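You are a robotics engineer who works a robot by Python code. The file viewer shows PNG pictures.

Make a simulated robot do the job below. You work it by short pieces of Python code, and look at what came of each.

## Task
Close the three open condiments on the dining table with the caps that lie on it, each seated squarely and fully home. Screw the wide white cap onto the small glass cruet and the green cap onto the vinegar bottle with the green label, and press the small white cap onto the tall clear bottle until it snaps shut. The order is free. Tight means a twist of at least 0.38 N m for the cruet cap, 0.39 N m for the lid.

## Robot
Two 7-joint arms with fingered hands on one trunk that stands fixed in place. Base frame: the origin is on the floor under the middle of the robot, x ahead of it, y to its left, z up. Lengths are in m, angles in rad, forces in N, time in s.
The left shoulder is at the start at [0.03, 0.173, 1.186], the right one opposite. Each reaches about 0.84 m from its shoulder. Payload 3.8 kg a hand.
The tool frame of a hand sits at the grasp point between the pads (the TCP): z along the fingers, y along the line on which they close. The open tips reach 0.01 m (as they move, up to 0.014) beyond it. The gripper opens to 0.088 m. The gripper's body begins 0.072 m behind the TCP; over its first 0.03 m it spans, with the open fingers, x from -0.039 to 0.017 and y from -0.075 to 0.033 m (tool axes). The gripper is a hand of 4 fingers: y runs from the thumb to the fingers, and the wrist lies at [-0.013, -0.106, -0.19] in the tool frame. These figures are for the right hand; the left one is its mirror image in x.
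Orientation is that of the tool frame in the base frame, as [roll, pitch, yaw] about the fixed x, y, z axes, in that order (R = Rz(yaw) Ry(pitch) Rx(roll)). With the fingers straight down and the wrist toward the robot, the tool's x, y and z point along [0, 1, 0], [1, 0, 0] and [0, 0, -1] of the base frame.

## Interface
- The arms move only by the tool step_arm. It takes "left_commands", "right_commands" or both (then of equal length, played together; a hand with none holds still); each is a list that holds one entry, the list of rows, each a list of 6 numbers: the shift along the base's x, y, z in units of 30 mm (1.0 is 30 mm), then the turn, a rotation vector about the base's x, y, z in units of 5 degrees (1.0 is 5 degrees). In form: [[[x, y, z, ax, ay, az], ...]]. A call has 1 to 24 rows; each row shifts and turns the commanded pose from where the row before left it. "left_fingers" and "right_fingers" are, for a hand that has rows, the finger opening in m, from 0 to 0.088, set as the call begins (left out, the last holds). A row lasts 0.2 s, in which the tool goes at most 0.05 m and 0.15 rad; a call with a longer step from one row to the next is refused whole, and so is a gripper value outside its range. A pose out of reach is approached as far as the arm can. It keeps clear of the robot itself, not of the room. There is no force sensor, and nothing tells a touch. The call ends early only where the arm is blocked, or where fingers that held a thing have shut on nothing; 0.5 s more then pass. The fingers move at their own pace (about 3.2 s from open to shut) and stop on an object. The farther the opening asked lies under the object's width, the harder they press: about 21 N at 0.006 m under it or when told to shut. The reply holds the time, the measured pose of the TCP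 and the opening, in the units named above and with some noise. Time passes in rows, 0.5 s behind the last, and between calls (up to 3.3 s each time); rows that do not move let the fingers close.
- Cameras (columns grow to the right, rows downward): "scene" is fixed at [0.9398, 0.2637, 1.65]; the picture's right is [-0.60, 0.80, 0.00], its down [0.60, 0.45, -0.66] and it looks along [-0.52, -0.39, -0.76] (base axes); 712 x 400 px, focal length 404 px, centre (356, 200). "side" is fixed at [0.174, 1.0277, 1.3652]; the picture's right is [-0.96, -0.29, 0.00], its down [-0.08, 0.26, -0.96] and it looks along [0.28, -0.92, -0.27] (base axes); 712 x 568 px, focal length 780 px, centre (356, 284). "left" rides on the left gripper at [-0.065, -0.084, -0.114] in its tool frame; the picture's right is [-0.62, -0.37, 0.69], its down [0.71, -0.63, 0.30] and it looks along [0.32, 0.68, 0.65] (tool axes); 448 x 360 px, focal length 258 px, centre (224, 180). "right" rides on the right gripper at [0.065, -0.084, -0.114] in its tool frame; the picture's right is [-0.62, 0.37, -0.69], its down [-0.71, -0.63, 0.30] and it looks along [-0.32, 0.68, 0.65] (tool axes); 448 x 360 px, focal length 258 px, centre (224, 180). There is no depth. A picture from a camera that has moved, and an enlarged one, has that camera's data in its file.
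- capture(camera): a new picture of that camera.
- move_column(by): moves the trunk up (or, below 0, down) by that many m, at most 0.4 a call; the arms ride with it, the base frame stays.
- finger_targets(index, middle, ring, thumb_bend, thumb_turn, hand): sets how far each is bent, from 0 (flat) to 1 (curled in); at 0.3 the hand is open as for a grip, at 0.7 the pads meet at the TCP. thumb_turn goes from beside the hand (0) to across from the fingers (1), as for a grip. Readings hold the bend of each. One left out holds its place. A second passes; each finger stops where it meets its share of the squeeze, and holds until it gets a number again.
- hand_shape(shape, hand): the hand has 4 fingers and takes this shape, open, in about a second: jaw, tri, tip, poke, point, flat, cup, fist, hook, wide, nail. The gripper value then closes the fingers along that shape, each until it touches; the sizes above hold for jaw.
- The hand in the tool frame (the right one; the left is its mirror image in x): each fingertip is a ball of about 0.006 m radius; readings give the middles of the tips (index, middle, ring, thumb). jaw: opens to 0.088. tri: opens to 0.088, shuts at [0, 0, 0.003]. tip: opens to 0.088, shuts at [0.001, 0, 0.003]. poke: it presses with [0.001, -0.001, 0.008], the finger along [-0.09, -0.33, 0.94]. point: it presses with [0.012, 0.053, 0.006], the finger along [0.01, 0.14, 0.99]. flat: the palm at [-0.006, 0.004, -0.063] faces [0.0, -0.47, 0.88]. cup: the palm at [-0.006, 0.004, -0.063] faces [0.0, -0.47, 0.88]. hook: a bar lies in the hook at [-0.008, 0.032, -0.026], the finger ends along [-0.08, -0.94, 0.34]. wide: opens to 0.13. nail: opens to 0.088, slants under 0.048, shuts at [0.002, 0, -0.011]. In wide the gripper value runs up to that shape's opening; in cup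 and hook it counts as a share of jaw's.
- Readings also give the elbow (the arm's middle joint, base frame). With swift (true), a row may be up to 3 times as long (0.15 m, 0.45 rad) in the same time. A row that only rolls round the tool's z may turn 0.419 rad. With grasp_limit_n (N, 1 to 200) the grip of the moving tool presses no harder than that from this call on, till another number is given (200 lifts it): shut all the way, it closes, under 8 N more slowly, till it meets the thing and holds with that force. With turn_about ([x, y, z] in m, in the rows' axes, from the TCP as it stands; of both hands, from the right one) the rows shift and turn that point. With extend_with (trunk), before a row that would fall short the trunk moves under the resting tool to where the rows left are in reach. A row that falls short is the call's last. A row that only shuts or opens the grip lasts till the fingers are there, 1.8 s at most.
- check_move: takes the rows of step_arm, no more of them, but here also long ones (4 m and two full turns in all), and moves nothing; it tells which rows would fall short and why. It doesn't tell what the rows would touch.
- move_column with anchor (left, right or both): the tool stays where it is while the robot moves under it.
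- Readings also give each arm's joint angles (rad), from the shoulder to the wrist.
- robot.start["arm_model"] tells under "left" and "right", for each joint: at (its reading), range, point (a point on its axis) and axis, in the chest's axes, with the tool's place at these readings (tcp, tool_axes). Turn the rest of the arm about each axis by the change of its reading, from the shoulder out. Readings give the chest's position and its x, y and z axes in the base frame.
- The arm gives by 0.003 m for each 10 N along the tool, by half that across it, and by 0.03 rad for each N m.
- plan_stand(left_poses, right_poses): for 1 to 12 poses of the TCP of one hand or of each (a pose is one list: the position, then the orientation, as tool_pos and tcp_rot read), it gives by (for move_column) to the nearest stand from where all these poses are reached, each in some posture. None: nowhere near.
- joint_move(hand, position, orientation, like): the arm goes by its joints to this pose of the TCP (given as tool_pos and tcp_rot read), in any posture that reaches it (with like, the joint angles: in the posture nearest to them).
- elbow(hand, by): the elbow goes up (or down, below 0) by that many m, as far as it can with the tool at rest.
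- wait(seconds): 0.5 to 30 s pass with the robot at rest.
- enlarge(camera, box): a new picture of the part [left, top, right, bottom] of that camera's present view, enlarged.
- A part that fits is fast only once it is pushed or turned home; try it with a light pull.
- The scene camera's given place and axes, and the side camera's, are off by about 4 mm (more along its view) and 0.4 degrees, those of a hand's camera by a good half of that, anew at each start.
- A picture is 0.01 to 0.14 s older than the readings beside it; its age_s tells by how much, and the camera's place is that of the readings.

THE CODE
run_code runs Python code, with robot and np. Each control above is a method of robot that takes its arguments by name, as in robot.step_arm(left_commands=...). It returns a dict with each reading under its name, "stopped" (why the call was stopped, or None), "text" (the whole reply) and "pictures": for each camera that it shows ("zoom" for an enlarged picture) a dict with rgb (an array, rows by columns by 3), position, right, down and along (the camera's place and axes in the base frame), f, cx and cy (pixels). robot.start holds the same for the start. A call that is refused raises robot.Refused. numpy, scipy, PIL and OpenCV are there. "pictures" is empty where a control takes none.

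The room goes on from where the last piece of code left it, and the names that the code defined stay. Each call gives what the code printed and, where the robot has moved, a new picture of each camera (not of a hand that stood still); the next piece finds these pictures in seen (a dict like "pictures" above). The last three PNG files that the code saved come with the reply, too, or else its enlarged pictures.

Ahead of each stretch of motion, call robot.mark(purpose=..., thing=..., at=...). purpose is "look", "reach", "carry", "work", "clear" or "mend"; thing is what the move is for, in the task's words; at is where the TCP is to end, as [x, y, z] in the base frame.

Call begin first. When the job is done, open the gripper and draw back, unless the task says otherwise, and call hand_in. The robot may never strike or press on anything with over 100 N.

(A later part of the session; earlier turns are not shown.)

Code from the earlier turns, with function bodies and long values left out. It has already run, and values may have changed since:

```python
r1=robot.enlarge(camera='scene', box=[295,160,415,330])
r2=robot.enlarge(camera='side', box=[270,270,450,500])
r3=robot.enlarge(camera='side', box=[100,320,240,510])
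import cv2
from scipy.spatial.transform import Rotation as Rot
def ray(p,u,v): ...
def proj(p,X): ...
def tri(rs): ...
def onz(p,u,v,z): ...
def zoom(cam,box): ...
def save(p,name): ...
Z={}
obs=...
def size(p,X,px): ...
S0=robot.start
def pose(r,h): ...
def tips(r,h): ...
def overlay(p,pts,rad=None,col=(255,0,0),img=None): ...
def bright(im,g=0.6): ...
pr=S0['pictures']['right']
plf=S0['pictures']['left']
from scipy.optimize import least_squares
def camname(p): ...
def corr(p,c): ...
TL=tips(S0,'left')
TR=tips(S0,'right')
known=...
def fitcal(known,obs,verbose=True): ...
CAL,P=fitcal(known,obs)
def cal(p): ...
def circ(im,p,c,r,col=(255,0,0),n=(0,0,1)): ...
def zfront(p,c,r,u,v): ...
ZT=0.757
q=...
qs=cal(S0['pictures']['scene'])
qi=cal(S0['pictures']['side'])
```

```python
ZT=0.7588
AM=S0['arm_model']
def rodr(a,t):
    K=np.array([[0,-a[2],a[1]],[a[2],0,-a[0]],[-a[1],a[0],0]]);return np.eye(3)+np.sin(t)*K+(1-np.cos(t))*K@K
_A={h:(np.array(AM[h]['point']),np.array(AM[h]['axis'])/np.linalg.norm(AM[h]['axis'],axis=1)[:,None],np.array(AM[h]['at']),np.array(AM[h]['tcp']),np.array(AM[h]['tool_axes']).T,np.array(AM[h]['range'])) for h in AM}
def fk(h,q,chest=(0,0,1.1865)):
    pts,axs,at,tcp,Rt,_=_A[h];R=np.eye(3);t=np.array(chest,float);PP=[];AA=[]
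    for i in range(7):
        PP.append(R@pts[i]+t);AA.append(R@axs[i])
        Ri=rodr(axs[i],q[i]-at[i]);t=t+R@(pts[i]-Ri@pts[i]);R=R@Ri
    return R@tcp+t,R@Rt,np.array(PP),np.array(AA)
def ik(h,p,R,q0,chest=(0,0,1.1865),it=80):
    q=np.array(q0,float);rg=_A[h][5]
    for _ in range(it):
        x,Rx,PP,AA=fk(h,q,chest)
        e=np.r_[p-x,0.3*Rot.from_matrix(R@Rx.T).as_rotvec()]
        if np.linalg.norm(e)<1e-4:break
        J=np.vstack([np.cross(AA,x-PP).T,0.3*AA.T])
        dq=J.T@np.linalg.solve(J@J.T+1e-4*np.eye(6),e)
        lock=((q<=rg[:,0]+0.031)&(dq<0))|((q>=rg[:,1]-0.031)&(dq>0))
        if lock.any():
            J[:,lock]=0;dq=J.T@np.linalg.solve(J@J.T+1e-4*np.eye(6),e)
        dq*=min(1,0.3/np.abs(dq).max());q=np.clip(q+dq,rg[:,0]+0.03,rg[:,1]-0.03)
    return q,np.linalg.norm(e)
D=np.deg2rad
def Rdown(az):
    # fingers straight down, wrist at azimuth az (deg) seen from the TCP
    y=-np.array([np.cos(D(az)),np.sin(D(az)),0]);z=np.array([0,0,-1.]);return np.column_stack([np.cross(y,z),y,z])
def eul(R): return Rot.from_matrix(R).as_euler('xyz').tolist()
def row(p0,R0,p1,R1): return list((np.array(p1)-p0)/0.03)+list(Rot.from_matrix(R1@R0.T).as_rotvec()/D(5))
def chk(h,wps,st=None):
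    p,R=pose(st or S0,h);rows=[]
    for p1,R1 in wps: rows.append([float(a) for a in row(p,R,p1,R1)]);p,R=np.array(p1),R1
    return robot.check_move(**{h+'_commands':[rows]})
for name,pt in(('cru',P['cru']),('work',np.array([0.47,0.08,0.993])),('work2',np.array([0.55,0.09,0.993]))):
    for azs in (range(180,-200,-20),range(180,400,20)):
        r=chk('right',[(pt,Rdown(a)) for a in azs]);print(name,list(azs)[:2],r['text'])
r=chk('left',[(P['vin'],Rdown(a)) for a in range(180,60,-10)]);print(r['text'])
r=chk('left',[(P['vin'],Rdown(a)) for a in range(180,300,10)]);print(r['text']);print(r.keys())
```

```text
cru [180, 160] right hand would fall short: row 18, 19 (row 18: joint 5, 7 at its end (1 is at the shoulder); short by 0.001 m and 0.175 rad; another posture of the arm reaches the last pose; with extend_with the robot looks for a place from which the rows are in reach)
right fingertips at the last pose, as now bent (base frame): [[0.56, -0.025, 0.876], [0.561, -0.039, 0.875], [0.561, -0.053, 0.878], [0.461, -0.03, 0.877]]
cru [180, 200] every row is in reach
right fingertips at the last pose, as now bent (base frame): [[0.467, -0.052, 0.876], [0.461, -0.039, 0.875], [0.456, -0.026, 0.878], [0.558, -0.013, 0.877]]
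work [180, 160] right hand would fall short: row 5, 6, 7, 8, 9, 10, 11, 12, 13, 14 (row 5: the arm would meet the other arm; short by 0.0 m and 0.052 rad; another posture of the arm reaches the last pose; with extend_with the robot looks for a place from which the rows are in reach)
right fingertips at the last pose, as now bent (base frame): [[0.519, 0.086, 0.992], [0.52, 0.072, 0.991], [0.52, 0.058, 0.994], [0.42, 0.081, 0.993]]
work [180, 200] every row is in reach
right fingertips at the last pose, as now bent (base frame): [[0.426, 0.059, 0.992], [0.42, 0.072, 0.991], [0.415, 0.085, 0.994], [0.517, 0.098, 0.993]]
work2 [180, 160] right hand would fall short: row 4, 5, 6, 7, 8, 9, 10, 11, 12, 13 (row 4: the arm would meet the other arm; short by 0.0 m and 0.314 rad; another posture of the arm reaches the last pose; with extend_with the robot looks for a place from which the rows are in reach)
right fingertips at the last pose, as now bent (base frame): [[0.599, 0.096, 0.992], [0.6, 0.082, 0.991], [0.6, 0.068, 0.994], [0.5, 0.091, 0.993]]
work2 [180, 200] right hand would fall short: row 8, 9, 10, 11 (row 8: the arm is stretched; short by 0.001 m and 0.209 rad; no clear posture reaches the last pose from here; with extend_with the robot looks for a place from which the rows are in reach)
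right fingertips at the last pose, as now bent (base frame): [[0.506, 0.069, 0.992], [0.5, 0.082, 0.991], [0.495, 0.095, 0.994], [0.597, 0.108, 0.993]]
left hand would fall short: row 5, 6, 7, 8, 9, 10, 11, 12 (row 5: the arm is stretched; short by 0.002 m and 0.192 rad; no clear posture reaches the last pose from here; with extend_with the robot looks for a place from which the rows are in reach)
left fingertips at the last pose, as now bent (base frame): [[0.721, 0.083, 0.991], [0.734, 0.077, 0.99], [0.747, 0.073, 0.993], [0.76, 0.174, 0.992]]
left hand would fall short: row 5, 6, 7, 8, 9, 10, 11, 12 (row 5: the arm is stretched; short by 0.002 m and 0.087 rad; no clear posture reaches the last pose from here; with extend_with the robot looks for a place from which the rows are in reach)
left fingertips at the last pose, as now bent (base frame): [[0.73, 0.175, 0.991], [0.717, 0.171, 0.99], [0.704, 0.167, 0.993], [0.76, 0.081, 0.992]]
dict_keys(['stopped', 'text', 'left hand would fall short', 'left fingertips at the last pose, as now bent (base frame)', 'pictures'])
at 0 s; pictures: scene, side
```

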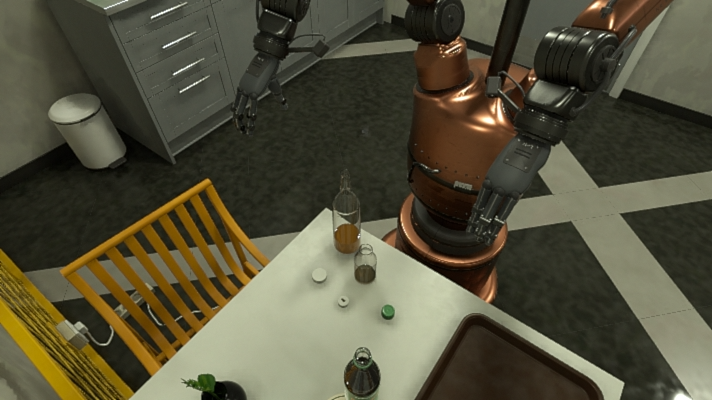

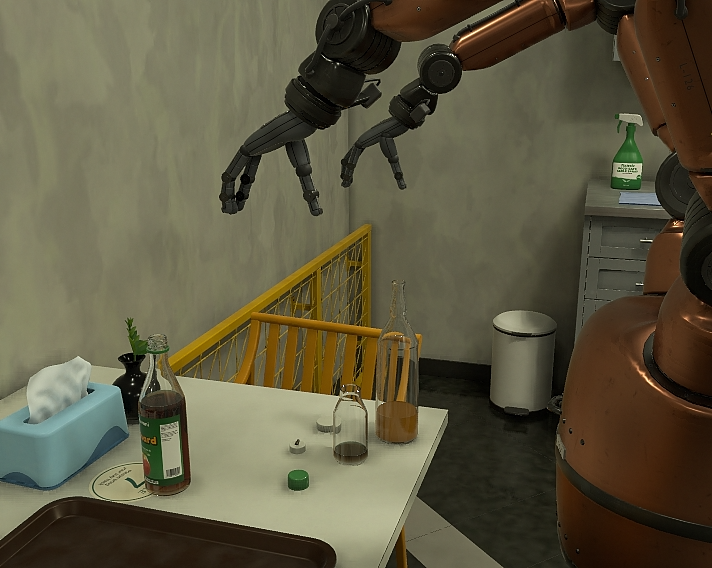

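```python
def hand_spheres(h,gap=0.06):
    g=gap/2+0.006;S=[]
    for x0,x1 in((0.005,0.011),(-0.009,-0.009),(-0.023,-0.029)):
        S+=[(x0,g,0.005,0.0065),((x0+x1)/2,g*0.8+0.012,-0.017,0.009),(x1,g*0.6+0.02,-0.036,0.01),(x1,0.028,-0.068,0.012)]
    S+=[(0,-g,0.005,0.0065),(0,-g*0.75-0.006,-0.02,0.01),(0,-g*0.4-0.017,-0.046,0.012),(0,-0.03,-0.07,0.014)]
    for x in(0.003,-0.023): S+=[(x,0.01,-0.078,0.017),(x,-0.012,-0.09,0.018),(x,-0.032,-0.1,0.019)]
    w=np.array([-0.013,-0.106,-0.19]);a=np.array([0,0.602,0.7985])
    S+=[(*(w+a*0.085),0.04),(*(w+a*0.045),0.042),(*w,0.058),(0.071,-0.098,-0.127,0.022),(0.04,-0.08,-0.125,0.015)]
    S=np.array(S)
    if h=='left':S[:,0]*=-1
    return S
def prof(c,pr_):
    zs=np.arange(pr_[0][0],pr_[-1][0]+1e-9,0.003);return (np.array(c[:2]),zs,np.interp(zs,[a for a,b in pr_],[b for a,b in pr_]))
ENV={'tall':prof(P['tall'],[(ZT,.0355),(0.93,.0355),(0.97,.014),(1.029,.012)]),
     'cru':prof(P['cru'],[(ZT,.027),(0.836,.027),(0.864,.017),(0.88,.018)]),
     'vin':prof(P['vin'],[(ZT,.034),(0.895,.034),(0.96,.016),(0.995,.016)]),
     'vase':prof([0.917,-0.072],[(ZT,.045),(0.95,.045)])}
BOX={'tray':([0.435,0.215,ZT],[0.865,0.535,ZT+0.025]),'tissue':([0.885,-0.005,ZT],[1.03,0.2,ZT+0.16]),'table':([0.393,-0.252,0.7],[1.195,0.553,ZT])}
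def body(h,p,R,gap=0.06,q=None):
    S=hand_spheres(h,gap);C=p+S[:,:3]@R.T;r=S[:,3]
    if q is not None:
        PP=fk(h,q)[2];F=np.array([PP[5]+(PP[3]-PP[5])*t for t in np.linspace(0.15,1,7)])
        C=np.vstack([C,F]);r=np.r_[r,np.linspace(0.045,0.06,7)]
    return C,r
def clear(h,p,R,gap=0.06,q=None):
    C,r=body(h,p,R,gap,q);out={}
    for k,(c,zs,rs) in ENV.items():
        d=np.linalg.norm(C[:,:2]-c,axis=1)
        dd=np.hypot(np.maximum(d[:,None]-rs[None],0),C[:,2:3]-zs[None]).min(1)-r
        out[k]=round(float(dd.min()),3)
    for k,(lo,hi) in BOX.items():
        out[k]=round(float((np.linalg.norm(C-np.clip(C,lo,hi),axis=1)-r).min()),3)
    return out
def reach(h,p,R):
    w=p+R@np.array([-0.013 if h=='right' else 0.013,-0.106,-0.19]);return round(float(np.linalg.norm(w-[0.03,-0.173 if h=='right' else 0.173,1.1865])),3)
def near(c,t=0.06): return {k:v for k,v in c.items() if v<t and k!='table'}
for name,pt,azs in(('wide',[*P['wide'][:2],0.773],range(240,310,10)),('small',[*P['small'][:2],0.773],list(range(100,170,10))+list(range(250,310,10))),('green',[*P['green'][:2],0.776],range(120,240,15)),('cru',P['cru']+[0,0,0.002],list(range(220,160,-10))+list(range(0,-80,-10)))):
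    for a in azs: print(name,a,reach('right',np.array(pt),Rdown(a)),near(clear('right',np.array(pt),Rdown(a),0.055)))
def Rside(az,tilt):
    # left hand, index on top; hand comes from azimuth az, tilted down by tilt
    z=np.array([-np.cos(D(az))*np.cos(D(tilt)),-np.sin(D(az))*np.cos(D(tilt)),-np.sin(D(tilt))]);y=np.array([np.sin(D(az)),-np.cos(D(az)),0])
    return np.column_stack([np.cross(y,z),y,z])
for az in(90,105,120):
    for t in(10,15,20,25):
        p=np.array([*P['cru'][:2],0.815]);print(az,t,reach('left',p,Rside(az,t)),clear('left',p,Rside(az,t),0.08))
```

```text
wide 240 0.558 {'tall': -0.013, 'cru': 0.057}
wide 250 0.575 {'tall': 0.008, 'cru': 0.05}
wide 260 0.592 {'tall': 0.028, 'cru': 0.045}
wide 270 0.609 {'tall': 0.048, 'cru': 0.04}
wide 280 0.625 {'cru': 0.036}
wide 290 0.641 {'tall': 0.058, 'cru': 0.035}
wide 300 0.655 {'tall': 0.053, 'cru': 0.035}
small 100 0.633 {'cru': 0.027, 'vin': 0.046}
small 110 0.616 {'cru': 0.021}
small 120 0.599 {'cru': 0.011}
small 130 0.582 {'cru': 0.002}
small 140 0.567 {'cru': -0.006}
small 150 0.554 {'tall': 0.056, 'cru': -0.013}
small 160 0.544 {'tall': 0.038, 'cru': -0.017}
small 250 0.592 {'tall': -0.008, 'cru': 0.031}
small 260 0.609 {'tall': -0.002, 'cru': 0.046}
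small 270 0.626 {'tall': 0.012, 'cru': 0.045}
small 280 0.643 {'tall': 0.031, 'cru': 0.04}
small 290 0.66 {'tall': 0.052, 'cru': 0.035}
small 300 0.675 {'cru': 0.031}
green 120 0.611 {'cru': 0.032}
green 135 0.586 {'cru': 0.04}
green 150 0.562 {'cru': 0.048}
green 165 0.543 {'cru': 0.048}
green 180 0.53 {'cru': 0.033}
green 195 0.525 {'cru': 0.02}
green 210 0.528 {'tall': 0.046, 'cru': 0.01}
green 225 0.538 {'tall': 0.031, 'cru': 0.004}
cru 220 0.429 {'tall': -0.02, 'cru': 0.009}
cru 210 0.42 {'tall': -0.009, 'cru': 0.009}
cru 200 0.414 {'tall': 0.005, 'cru': 0.009}
cru 190 0.411 {'tall': 0.018, 'cru': 0.009}
cru 180 0.413 {'tall': 0.029, 'cru': 0.009}
cru 170 0.419 {'tall': 0.038, 'cru': 0.009}
cru 0 0.618 {'tall': 0.039, 'cru': 0.009}
cru -10 0.614 {'tall': 0.046, 'cru': 0.009}
cru -20 0.608 {'tall': 0.051, 'cru': 0.009}
cru -30 0.599 {'tall': 0.056, 'cru': 0.009}
cru -40 0.588 {'tall': 0.049, 'cru': 0.009}
cru -50 0.575 {'tall': 0.03, 'cru': 0.009}
cru -60 0.56 {'tall': 0.012, 'cru': 0.009}
cru -70 0.544 {'tall': -0.007, 'cru': 0.009}
90 10 0.514 {'tall': 0.048, 'cru': 0.008, 'vin': 0.175, 'vase': 0.308, 'tray': 0.025, 'tissue': 0.316, 'table': 0.018}
90 15 0.503 {'tall': 0.048, 'cru': 0.008, 'vin': 0.174, 'vase': 0.308, 'tray': 0.037, 'tissue': 0.316, 'table': 0.026}
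90 20 0.492 {'tall': 0.048, 'cru': 0.008, 'vin': 0.174, 'vase': 0.307, 'tray': 0.052, 'tissue': 0.316, 'table': 0.026}
90 25 0.483 {'tall': 0.048, 'cru': 0.007, 'vin': 0.173, 'vase': 0.307, 'tray': 0.067, 'tissue': 0.316, 'table': 0.027}
105 10 0.484 {'tall': 0.036, 'cru': 0.008, 'vin': 0.18, 'vase': 0.312, 'tray': 0.071, 'tissue': 0.322, 'table': 0.024}
105 15 0.473 {'tall': 0.036, 'cru': 0.008, 'vin': 0.18, 'vase': 0.312, 'tray': 0.08, 'tissue': 0.322, 'table': 0.026}
105 20 0.463 {'tall': 0.037, 'cru': 0.008, 'vin': 0.179, 'vase': 0.312, 'tray': 0.09, 'tissue': 0.322, 'table': 0.026}
105 25 0.454 {'tall': 0.037, 'cru': 0.007, 'vin': 0.179, 'vase': 0.312, 'tray': 0.102, 'tissue': 0.321, 'table': 0.027}
120 10 0.468 {'tall': 0.027, 'cru': 0.008, 'vin': 0.189, 'vase': 0.317, 'tray': 0.124, 'tissue': 0.325, 'table': 0.024}
120 15 0.457 {'tall': 0.027, 'cru': 0.008, 'vin': 0.189, 'vase': 0.316, 'tray': 0.13, 'tissue': 0.325, 'table': 0.026}
120 20 0.447 {'tall': 0.027, 'cru': 0.008, 'vin': 0.189, 'vase': 0.316, 'tray': 0.138, 'tissue': 0.325, 'table': 0.026}
120 25 0.439 {'tall': 0.027, 'cru': 0.007, 'vin': 0.189, 'vase': 0.316, 'tray': 0.147, 'tissue': 0.325, 'table': 0.027}
at 0 s; pictures: none, as the robot has not moved
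```

```python
from scipy.interpolate import PchipInterpolator
from scipy.spatial.transform import Slerp
CMD={'left':(pose(S0,'left')[0],Rdown(180)),'right':(pose(S0,'right')[0],Rdown(180))}
LAST=S0
def path(h,wps,n=None,vmax=0.04,wmax=0.13):
    # smooth path from the commanded pose through wps; returns list of poses, one a row
    ps=np.array([CMD[h][0]]+[np.array(w[0],float) for w in wps]);Rs=Rot.from_matrix([CMD[h][1]]+[w[1] for w in wps])
    seg=np.maximum(np.maximum(np.linalg.norm(np.diff(ps,axis=0),axis=1)/vmax,(Rs[1:]*Rs[:-1].inv()).magnitude()/wmax),1e-3)
    s=np.r_[0,np.cumsum(seg)];f=PchipInterpolator(s,ps);g=Slerp(s,Rs)
    if n is None:n=int(np.ceil(s[-1]+2.0))
    k=np.arange(n)+0.5;v=np.minimum(1,np.minimum(k/1.6,(n-k)/2.4));u=np.minimum(np.cumsum(v)/v.sum()*s[-1],s[-1])
    return [(f(a),g(a).as_matrix()) for a in u]
def rows_of(h,poses):
    p,R=CMD[h];out=[]
    for p1,R1 in poses: out.append([float(a) for a in row(p,R,p1,R1)]);p,R=np.array(p1),R1
    return out
def vet(h,poses,gap=0.06,check=True):
    q=np.array(LAST[h+'_joint angles']);m={}
    for p,R in poses:
        q,e=ik(h,p,R,q,LAST['chest position'])
        for k,v in clear(h,p,R,gap,q).items(): m[k]=min(m.get(k,9),v)
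    rw=np.array(rows_of(h,poses));print(h,len(poses),'rows; max step',np.linalg.norm(rw[:,:3],axis=1).max()*0.03,np.linalg.norm(rw[:,3:],axis=1).max()*D(5),m,'q',q)
    if check and len(poses)<=24: print(robot.check_move(**{h+'_commands':[rw.tolist()]})['text'])
def show(r,hands=('left','right')):
    print('t',r['clock'],'stopped',r['stopped'],'chest z',r['chest position'][2])
    for h in hands:
        p,R=pose(r,h);print(h,'pos',p,'err mm',np.round((p-CMD[h][0])*1000,1),'rot err mrad',np.round(Rot.from_matrix(R@CMD[h][1].T).as_rotvec()*1000,1),'gap',r[h+'_finger_gap'])
        print('   bend',r[h+'_bend'],'tips',r[h+'_fingertips'],'\n   q',r[h+'_joint angles'],'elbow',r[h+'_elbow'])
def go(left=None,right=None,quiet=False,**kw):
    global LAST
    P_={h:v for h,v in(('left',left),('right',right)) if v is not None}
    n=max(len(v) for v in P_.values());P_={h:list(v)+[v[-1]]*(n-len(v)) for h,v in P_.items()}
    for i in range(0,n,24):
        a={h+'_commands':[rows_of(h,v[i:i+24])] for h,v in P_.items()}
        r=robot.step_arm(**a,**kw);LAST=r
        for h,v in P_.items(): CMD[h]=(np.array(v[i:i+24][-1][0]),v[i:i+24][-1][1])
        if r['stopped'] or 'short' in r['text']: print('!!',r['text']);break
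    if not quiet: show(r,P_.keys())
    return r
def hold(h,n=1): return [CMD[h]]*n
def mark(purpose,thing,at): robot.mark(purpose=purpose,thing=thing,at=[round(float(a),4) for a in at])
AZW=265
pw=np.array([*P['wide'][:2],0.805])+Rdown(AZW)@[0.002,0,0]
pth=path('right',[([0.578,-0.175,0.99],Rdown(250)),(pw+[0,0,0.05],Rdown(AZW)),(pw,Rdown(AZW))])
vet('right',pth)
pl_=np.array([*P['cru'][:2],0.815]);RL=Rside(105,18)
lp=path('left',[(pl_-RL[:,2]*0.10+[0,0,0.03],RL),(pl_-RL[:,2]*0.05,RL)])
vet('left',lp,0.08)
```

```text
right 17 rows; max step 0.04141033016785115 0.12317587329741979 {'tall': 0.037, 'cru': 0.04, 'vin': 0.203, 'vase': 0.248, 'tray': 0.287, 'tissue': 0.274, 'table': 0.035} q [ 0.5164  1.5313  0.7533  0.9237 -0.6107  0.8976 -1.5047]
every row is in reach
right fingertips at the last pose, as now bent (base frame): [[0.578, -0.07, 0.804], [0.592, -0.07, 0.803], [0.606, -0.071, 0.806], [0.575, -0.169, 0.805]]
left 14 rows; max step 0.03620773128900562 0.12362367771259339 {'tall': 0.082, 'cru': 0.028, 'vin': 0.172, 'vase': 0.332, 'tray': 0.078, 'tissue': 0.334, 'table': 0.042} q [ 0.9488  1.6684  0.6464  1.7877 -0.985  -0.5914  0.4086]
every row is in reach
left fingertips at the last pose, as now bent (base frame): [[0.546, 0.024, 0.835], [0.547, 0.027, 0.821], [0.545, 0.034, 0.809], [0.45, 0.001, 0.83]]
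at 0 s; pictures: scene, side
```

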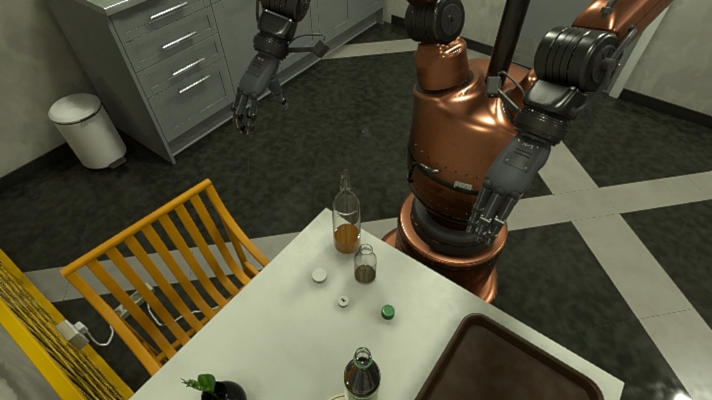

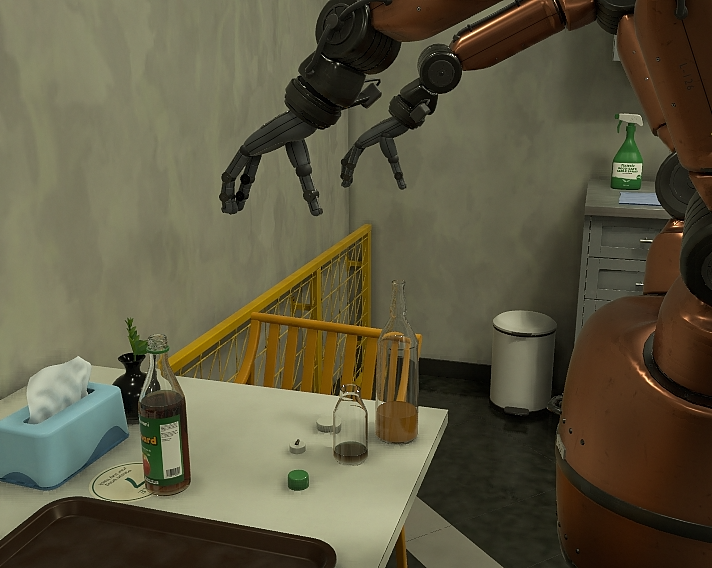

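```python
mark('reach','wide white cap',[pw[0],pw[1],0.773])
LAST=robot.hand_shape(shape='tri',hand='right');show(LAST,['right'])
r=go(right=pth,right_fingers=0.05)
```

```text
t 0.9 stopped None chest z 1.1865
right pos [ 0.537  -0.2542  1.1598] err mm [0.  0.1 0.1] rot err mrad [ 0.  -0.6  0.2] gap 0.0864
   bend [0.31, 0.3, 0.93, 0.3, 0.97] tips [[0.0064, 0.0499, 0.0015], [-0.006, 0.0498, 0.0029], [-0.0204, -0.0058, -0.0446], [0.0003, -0.0499, 0.0011]] 
   q [0.267, 0.291, 0.23, 1.791, -0.709, 0.471, 0.356] elbow [0.1534, -0.3012, 1.4568]
t 4.9 stopped None chest z 1.1866
right pos [ 0.5794 -0.1196  0.8048] err mm [ 0.5  0.5 -0.2] rot err mrad [-1.5  1.1 -0.3] gap 0.0498
   bend [0.47, 0.47, 0.95, 0.47, 1.0] tips [[0.0075, 0.0304, 0.003], [-0.0067, 0.0308, 0.0038], [-0.0204, -0.005, -0.0471], [-0.0008, -0.0317, 0.0023]] 
   q [0.501, 1.524, 0.724, 0.913, -0.571, 0.895, -1.522] elbow [0.3266, -0.2941, 1.1285]
at 5 s; pictures: scene, right, side
```

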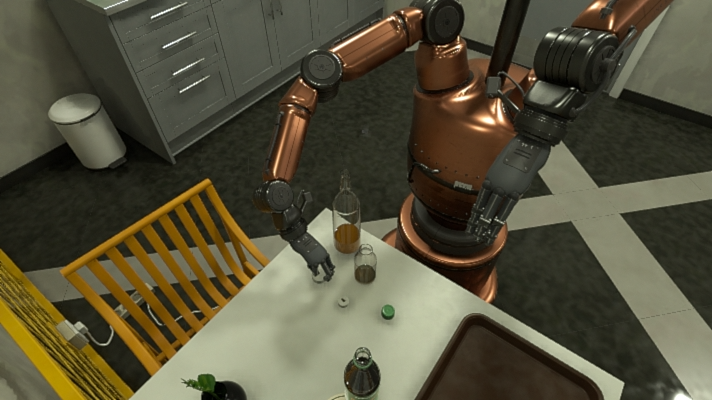

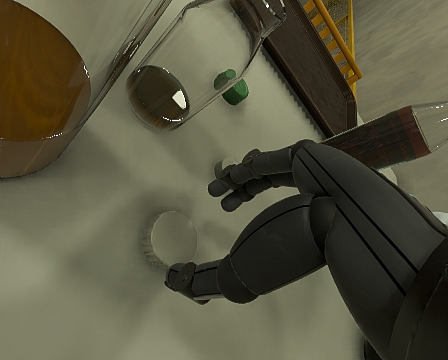

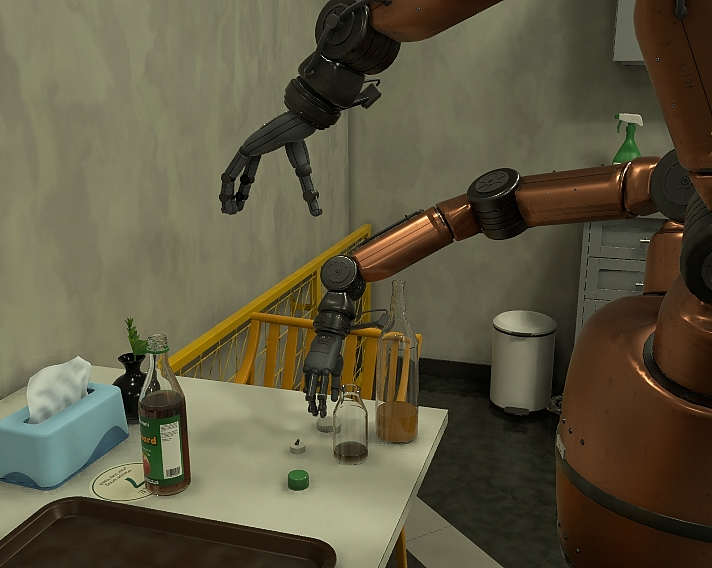

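```python
def zoom_at(cam,X,w=118):
    base=robot.capture(camera=cam)['pictures'][cam] if cam in('left','right') else S0['pictures'][cam]
    H,W=base['rgb'].shape[:2];hh=w*H/W
    u,v=proj(cal(base),np.array(X,float));u=np.clip(u,w/2,W-w/2);v=np.clip(v,hh/2,H-hh/2)
    return zoom(cam,[u-w/2,v-hh/2,u+w/2,v+hh/2])
T1=tips(LAST,'right');ST1=LAST
for cam,w in(('scene',118),('side',118),('right',170)):
    z=zoom_at(cam,P['wide']+[0,0,0.02],w);Z['h1_'+cam]=z;q=cal(z)
    im=overlay(q,T1[[0,1,3]],0.006,img=bright(q['rgb'],0.7))
    circ(im,q,P['wide'],0.0183);circ(im,q,[*P['wide'][:2],ZT],0.0183,(0,0,255));save(im,cam+'_o.png')
```

```text
at 5 s; pictures: scene_o.png, side_o.png, right_o.png
```

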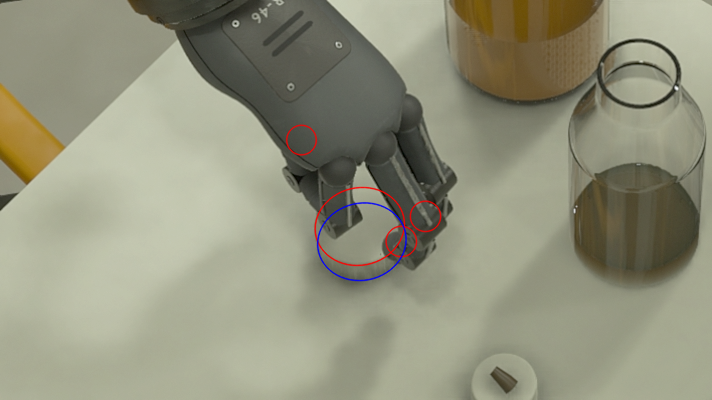

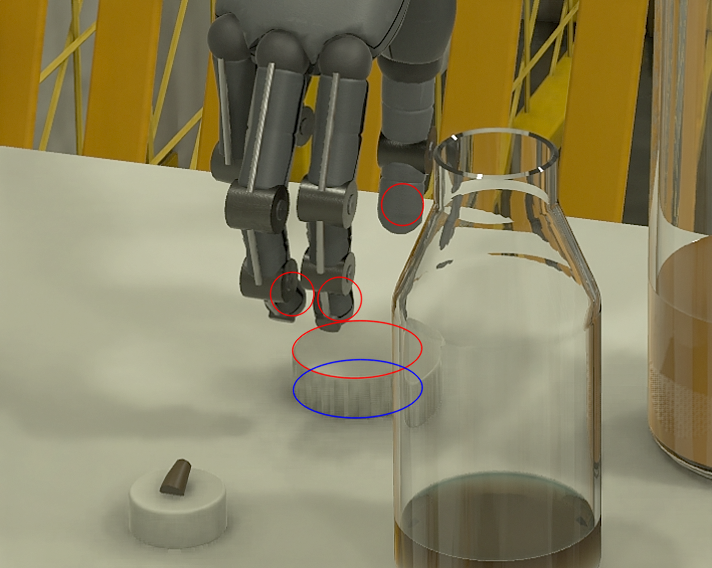

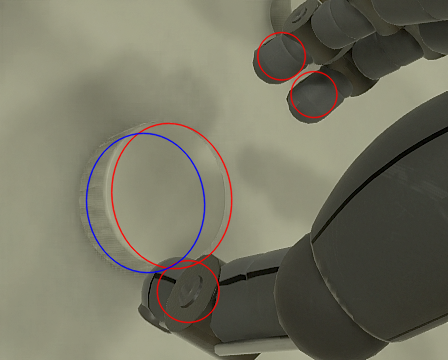

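```python
pg=np.array([0.5806,-0.1208,0.7712])
r=go(right=path('right',[(pg,Rdown(AZW))],vmax=0.012))
T=tips(LAST,'right')
for cam,w in(('side',118),('right',150)):
    z=zoom_at(cam,P['wide'],w);Z['h2_'+cam]=z;q=cal(z)
    im=overlay(q,T[[0,1,3]],0.006,img=bright(q['rgb'],0.7))
    circ(im,q,P['wide'],0.0183);save(im,cam+'_o.png')
```

```text
t 6.3 stopped None chest z 1.1865
right pos [ 0.5807 -0.1207  0.7718] err mm [0.1 0.1 0.6] rot err mrad [-1.5  1.1 -0.3] gap 0.0498
   bend [0.47, 0.47, 0.95, 0.47, 1.0] tips [[0.0075, 0.0304, 0.003], [-0.0067, 0.0308, 0.0038], [-0.0204, -0.005, -0.0471], [-0.0008, -0.0317, 0.0023]] 
   q [0.487, 1.618, 0.724, 0.787, -0.567, 0.915, -1.588] elbow [0.3255, -0.2797, 1.1009]
at 6 s; pictures: scene, right, side, side_o.png, right_o.png
```

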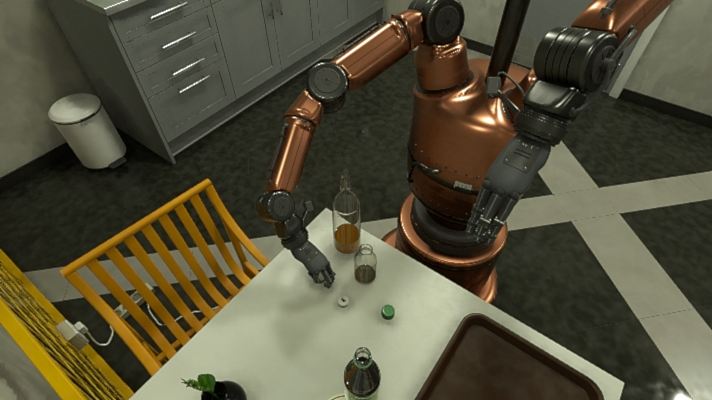

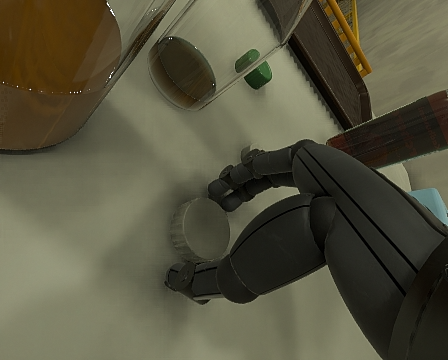

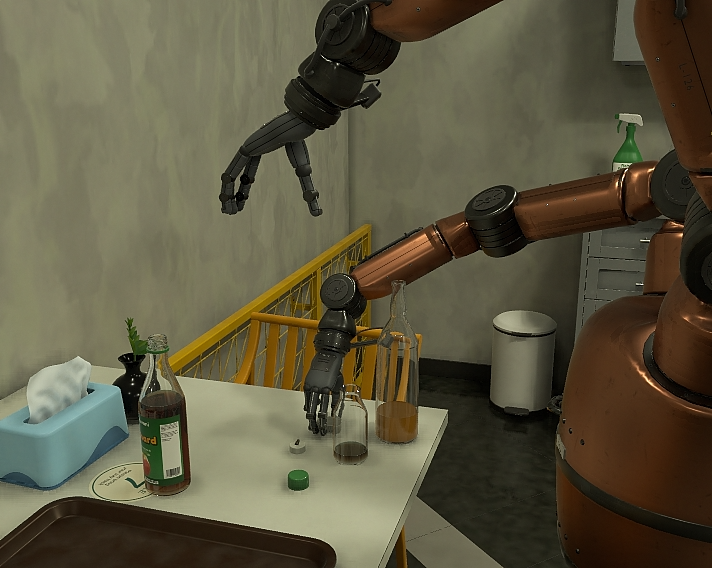

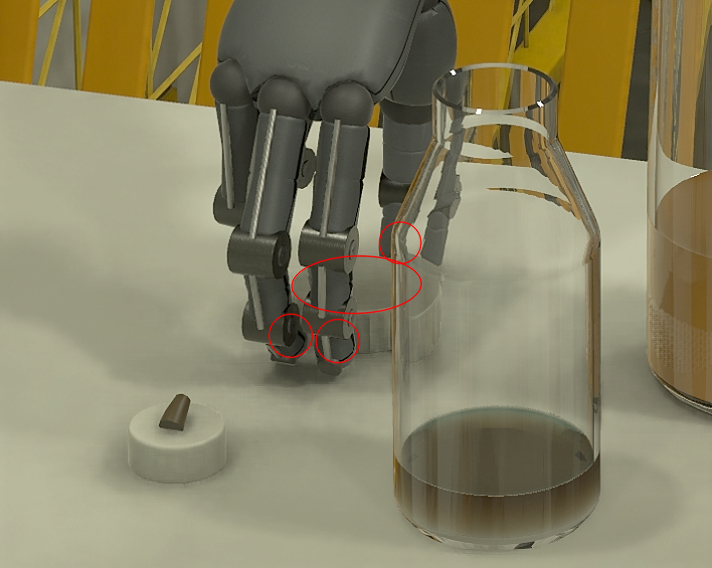

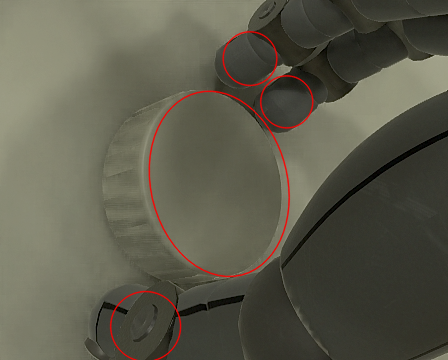

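```python
r=go(right=hold('right'),right_fingers=0.0)
T=tips(LAST,'right')
for cam,w in(('side',118),('right',150)):
    z=zoom_at(cam,P['wide'],w);Z['h3_'+cam]=z;q=cal(z)
    im=overlay(q,T[[0,1,3]],0.006,img=bright(q['rgb'],0.7))
    circ(im,q,P['wide'],0.0183);save(im,cam+'_o.png')
```

```text
t 7.8 stopped None chest z 1.1865
right pos [ 0.5809 -0.1207  0.7714] err mm [0.3 0.1 0.2] rot err mrad [-1.5  1.1 -0.3] gap 0.0279
   bend [0.58, 0.58, 0.98, 0.55, 1.0] tips [[0.0076, 0.0204, 0.0028], [-0.0064, 0.0202, 0.003], [-0.0216, -0.0054, -0.0504], [-0.0006, -0.0219, 0.002]] 
   q [0.485, 1.62, 0.724, 0.784, -0.567, 0.916, -1.59] elbow [0.3255, -0.2797, 1.1009]
at 8 s; pictures: scene, right, side, side_o.png, right_o.png
```

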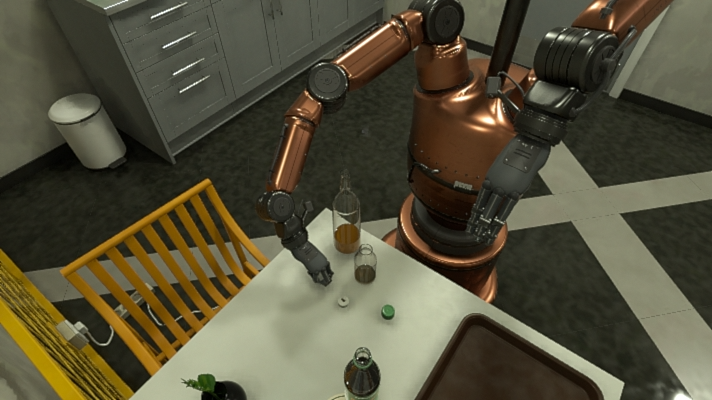

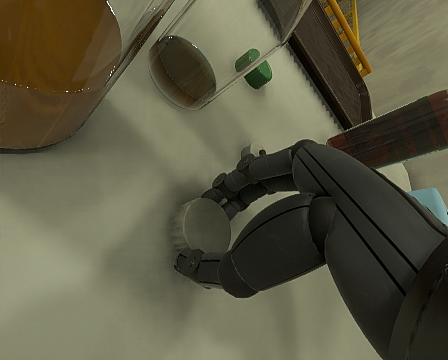

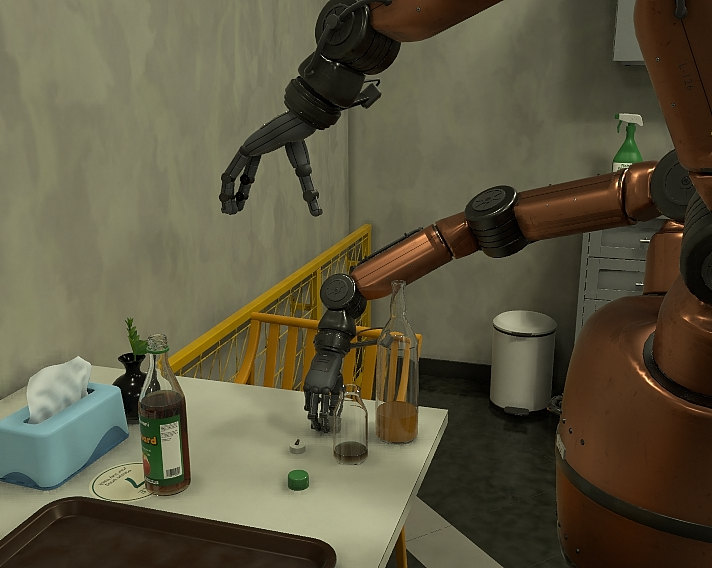

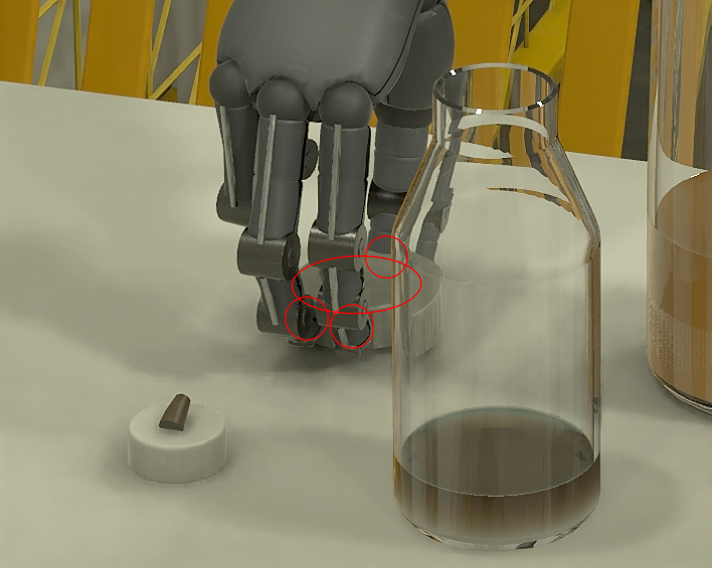

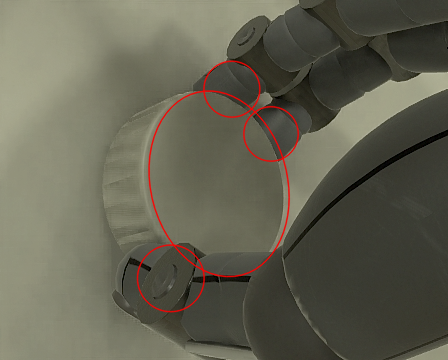

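```python
G_wide=LAST
RL=Rside(105,18);pl_=np.array([*P['cru'][:2],0.812])-RL[:,2]*0.002
mark('reach','small glass cruet',pl_)
LAST=robot.hand_shape(shape='tri',hand='left')
lp=path('left',[(pl_-RL[:,2]*0.10+[0,0,0.03],RL),(pl_-RL[:,2]*0.05+[0,0,0.003],RL),(pl_,RL)],n=17)
vet('left',lp,0.08)
r=go(left=lp,left_fingers=0.076)
T=tips(LAST,'left')
for cam,w in(('scene',118),('side',140),('left',260)):
    z=zoom_at(cam,P['cru']-[0,0,0.05],w);Z['l1_'+cam]=z;q=cal(z)
    im=overlay(q,T[[0,1,3]],0.006,img=bright(q['rgb'],0.7))
    circ(im,q,P['cru'],0.016);circ(im,q,[*P['cru'][:2],0.812],0.0268,(0,0,255));save(im,cam+'_o.png')
```

```text
left 17 rows; max step 0.03524691017644722 0.10958729841681028 {'tall': 0.038, 'cru': 0.009, 'vin': 0.172, 'vase': 0.312, 'tray': 0.077, 'tissue': 0.322, 'table': 0.024} q [ 0.8447  1.7727  0.6564  1.6763 -0.9343 -0.6178  0.3682]
every row is in reach
left fingertips at the last pose, as now bent (base frame): [[0.559, -0.021, 0.819], [0.559, -0.017, 0.806], [0.492, 0.012, 0.806], [0.462, -0.044, 0.813]]
t 12.6 stopped None chest z 1.1865
left pos [ 0.5103 -0.029   0.8127] err mm [0.  0.6 0.1] rot err mrad [1.5 0.9 0.9] gap 0.075
   bend [0.35, 0.35, 0.95, 0.37, 0.98] tips [[-0.0069, 0.0437, 0.0037], [0.007, 0.043, 0.0033], [0.0205, -0.0058, -0.0463], [-0.0003, -0.0436, 0.0023]] 
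   q [0.777, 1.719, 0.592, 1.688, -0.913, -0.689, 0.44] elbow [0.2664, 0.3408, 1.0422]
at 13 s; pictures: scene, left, side, scene_o.png, side_o.png, left_o.png
```

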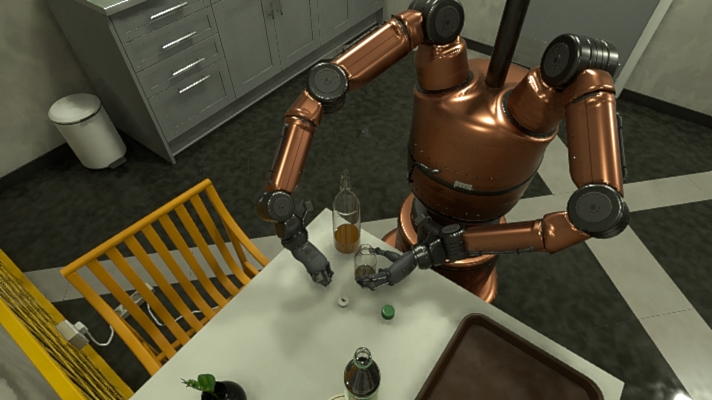

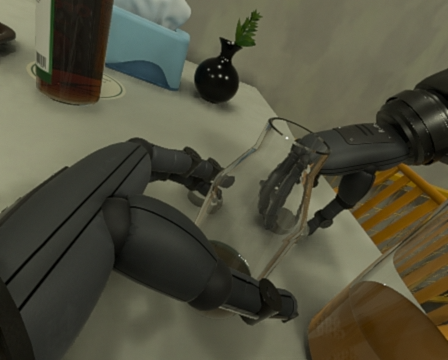

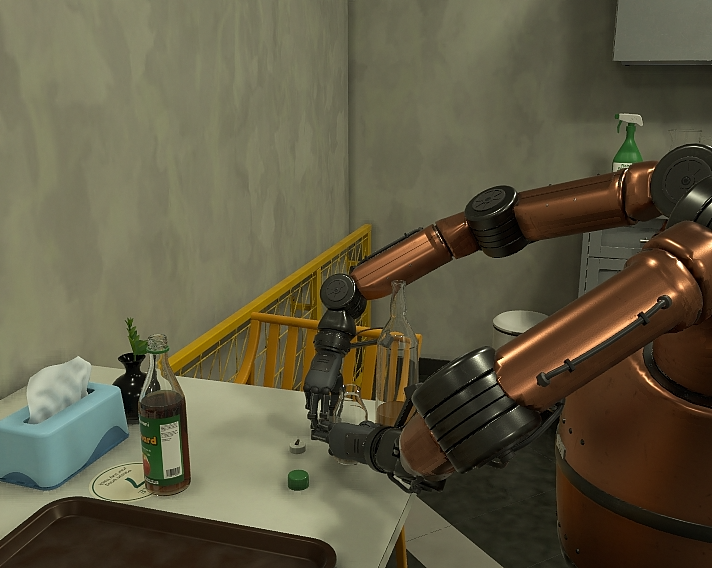

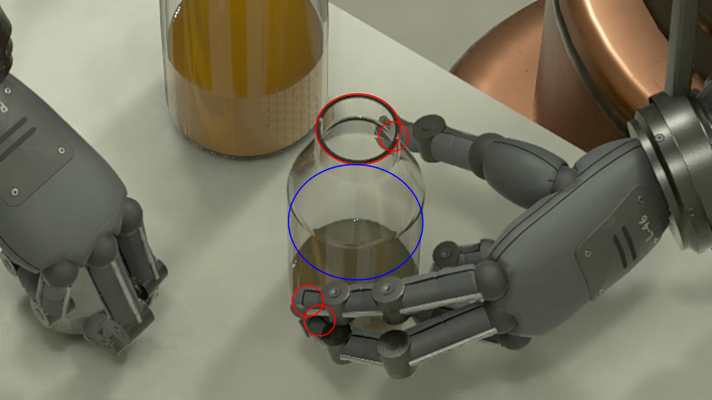

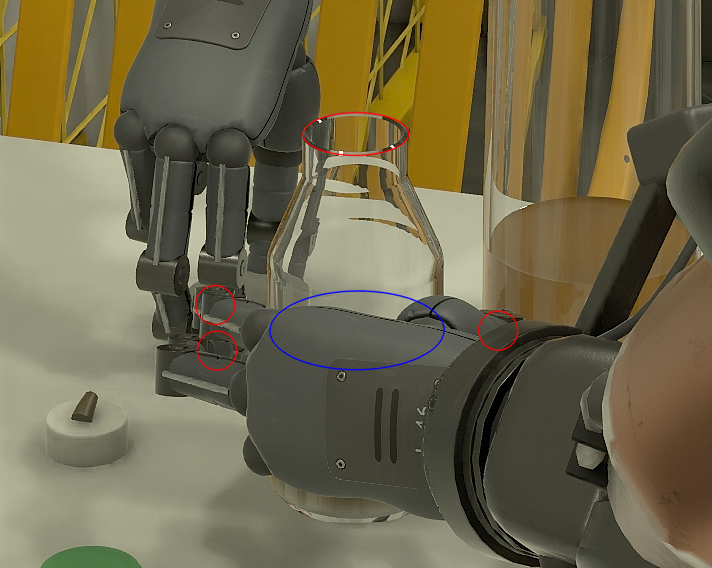

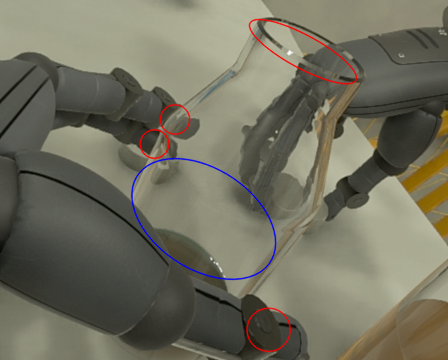

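```python
r=go(left=hold('left'),left_fingers=0.0)
T=tips(LAST,'left')
for cam,w in(('scene',118),('side',140),('left',260)):
    z=zoom_at(cam,P['cru']-[0,0,0.05],w);Z['l2_'+cam]=z;q=cal(z)
    im=overlay(q,T[[0,1,3]],0.006,img=bright(q['rgb'],0.7))
    circ(im,q,P['cru'],0.016);circ(im,q,[*P['cru'][:2],0.812],0.0268,(0,0,255));save(im,cam+'_o.png')
```

```text
t 14.3 stopped None chest z 1.1865
left pos [ 0.51   -0.0292  0.813 ] err mm [-0.3  0.4  0.4] rot err mrad [1.4 4.8 2.5] gap 0.0445
   bend [0.48, 0.48, 0.98, 0.55, 1.0] tips [[-0.0078, 0.0305, 0.0033], [0.0064, 0.0312, 0.0023], [0.021, -0.0062, -0.0506], [0.0001, -0.0294, 0.0021]] 
   q [0.777, 1.721, 0.592, 1.686, -0.911, -0.689, 0.44] elbow [0.2664, 0.3408, 1.0422]
at 14 s; pictures: scene, left, side, scene_o.png, side_o.png, left_o.png
```

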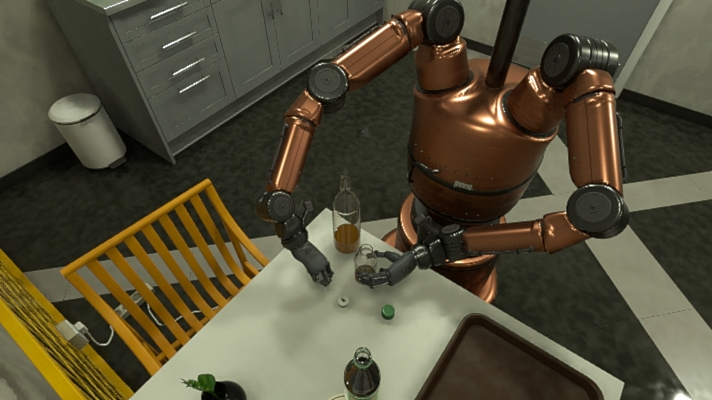

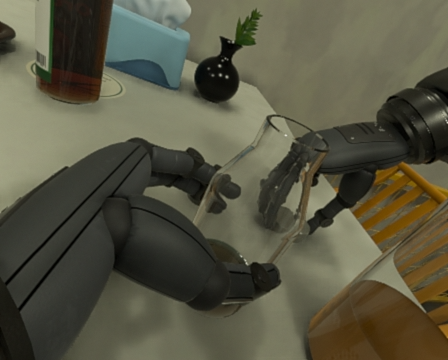

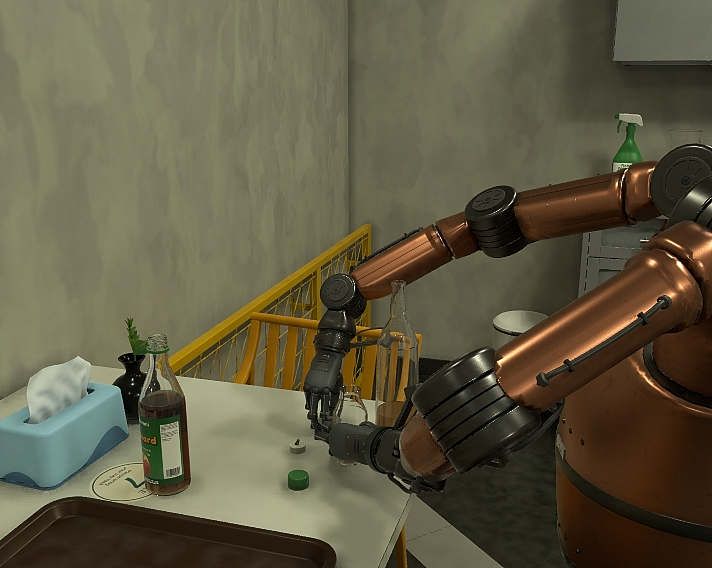

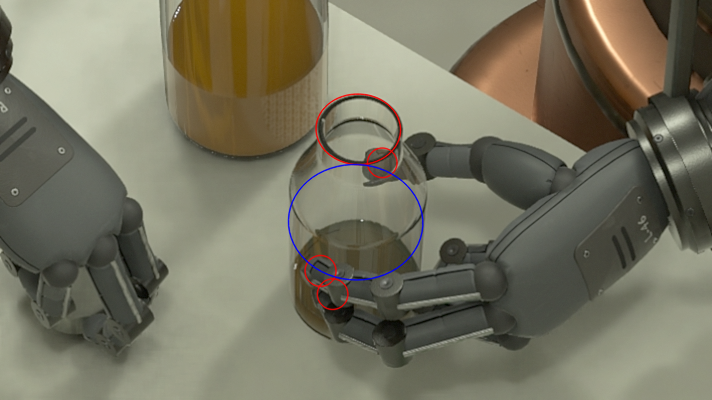

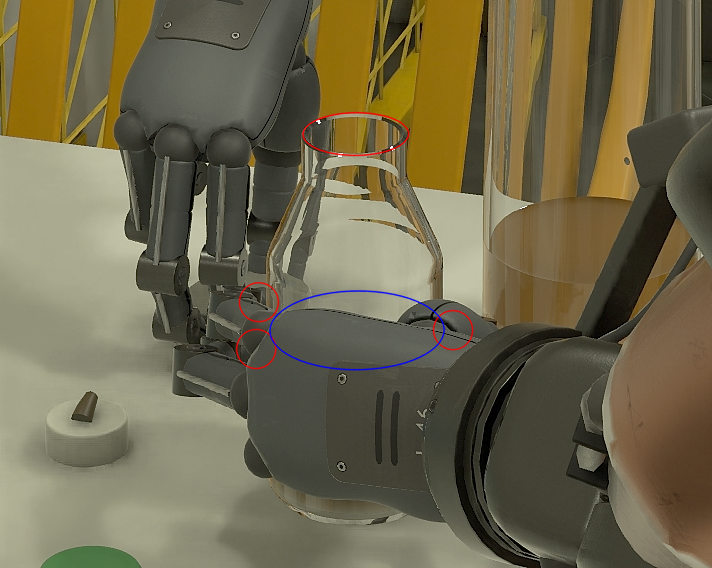

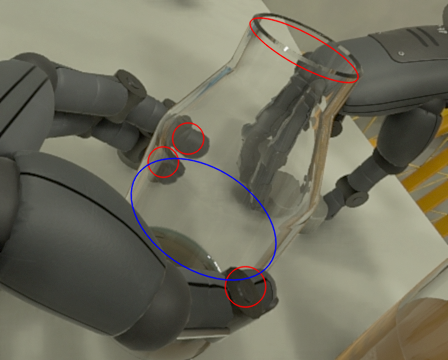

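```python
M=P['cru']+[0.0003,0.0007,0]
ph=np.array([M[0],M[1],0.897])
cp=path('right',[([0.583,-0.118,0.82],Rdown(265)),([0.58,-0.06,0.915],Rdown(232)),([0.535,-0.03,0.925],Rdown(190)),(ph+[0,0,0.012],Rdown(182)),(ph,Rdown(182))],vmax=0.03)
vet('right',cp,0.035)
for p,R in cp: print(p,near(clear('right',p,R,0.035)))
```

```text
right 16 rows; max step 0.028831018995564277 0.1216113309817062 {'tall': -0.021, 'cru': 0.008, 'vin': 0.174, 'vase': 0.239, 'tray': 0.257, 'tissue': 0.257, 'table': 0.01} q [-0.6661  1.0985 -0.5321  1.9438  0.249  -0.3184  0.1117]
every row is in reach
right fingertips at the last pose, as now bent (base frame): [[0.53, -0.021, 0.895], [0.53, -0.037, 0.895], [0.509, -0.051, 0.953], [0.489, -0.03, 0.896]]
[ 0.5812 -0.1207  0.7806] {'tall': 0.038, 'cru': 0.046}
[ 0.5827 -0.1192  0.8074] {'tall': 0.038, 'cru': 0.047}
[ 0.583  -0.1155  0.8326] {'tall': 0.036, 'cru': 0.052}
[ 0.5827 -0.1047  0.8585] {'tall': 0.026, 'cru': 0.054}
[ 0.5821 -0.0896  0.883 ] {'tall': -0.001, 'cru': 0.057}
[ 0.5813 -0.074   0.9026] {'tall': -0.021, 'cru': 0.059}
[ 0.5803 -0.0619  0.9139] {'tall': -0.002, 'cru': 0.057}
[ 0.5784 -0.0544  0.9173] {'tall': 0.018, 'cru': 0.051}
[ 0.5742 -0.0474  0.9199] {'tall': 0.027, 'cru': 0.045}
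[ 0.5678 -0.041   0.922 ] {'tall': 0.024, 'cru': 0.039}
[ 0.5595 -0.0357  0.9235] {'tall': 0.024, 'cru': 0.035}
[ 0.5495 -0.0319  0.9245] {'tall': 0.027, 'cru': 0.034}
[ 0.5381 -0.0301  0.925 ] {'tall': 0.028, 'cru': 0.035}
[ 0.5168 -0.0305  0.9169] {'tall': 0.027, 'cru': 0.027}
[ 0.511  -0.0307  0.9035] {'tall': 0.028, 'cru': 0.014}
[ 0.511  -0.0307  0.897 ] {'tall': 0.028, 'cru': 0.008}
at 14 s; pictures: scene, side
```

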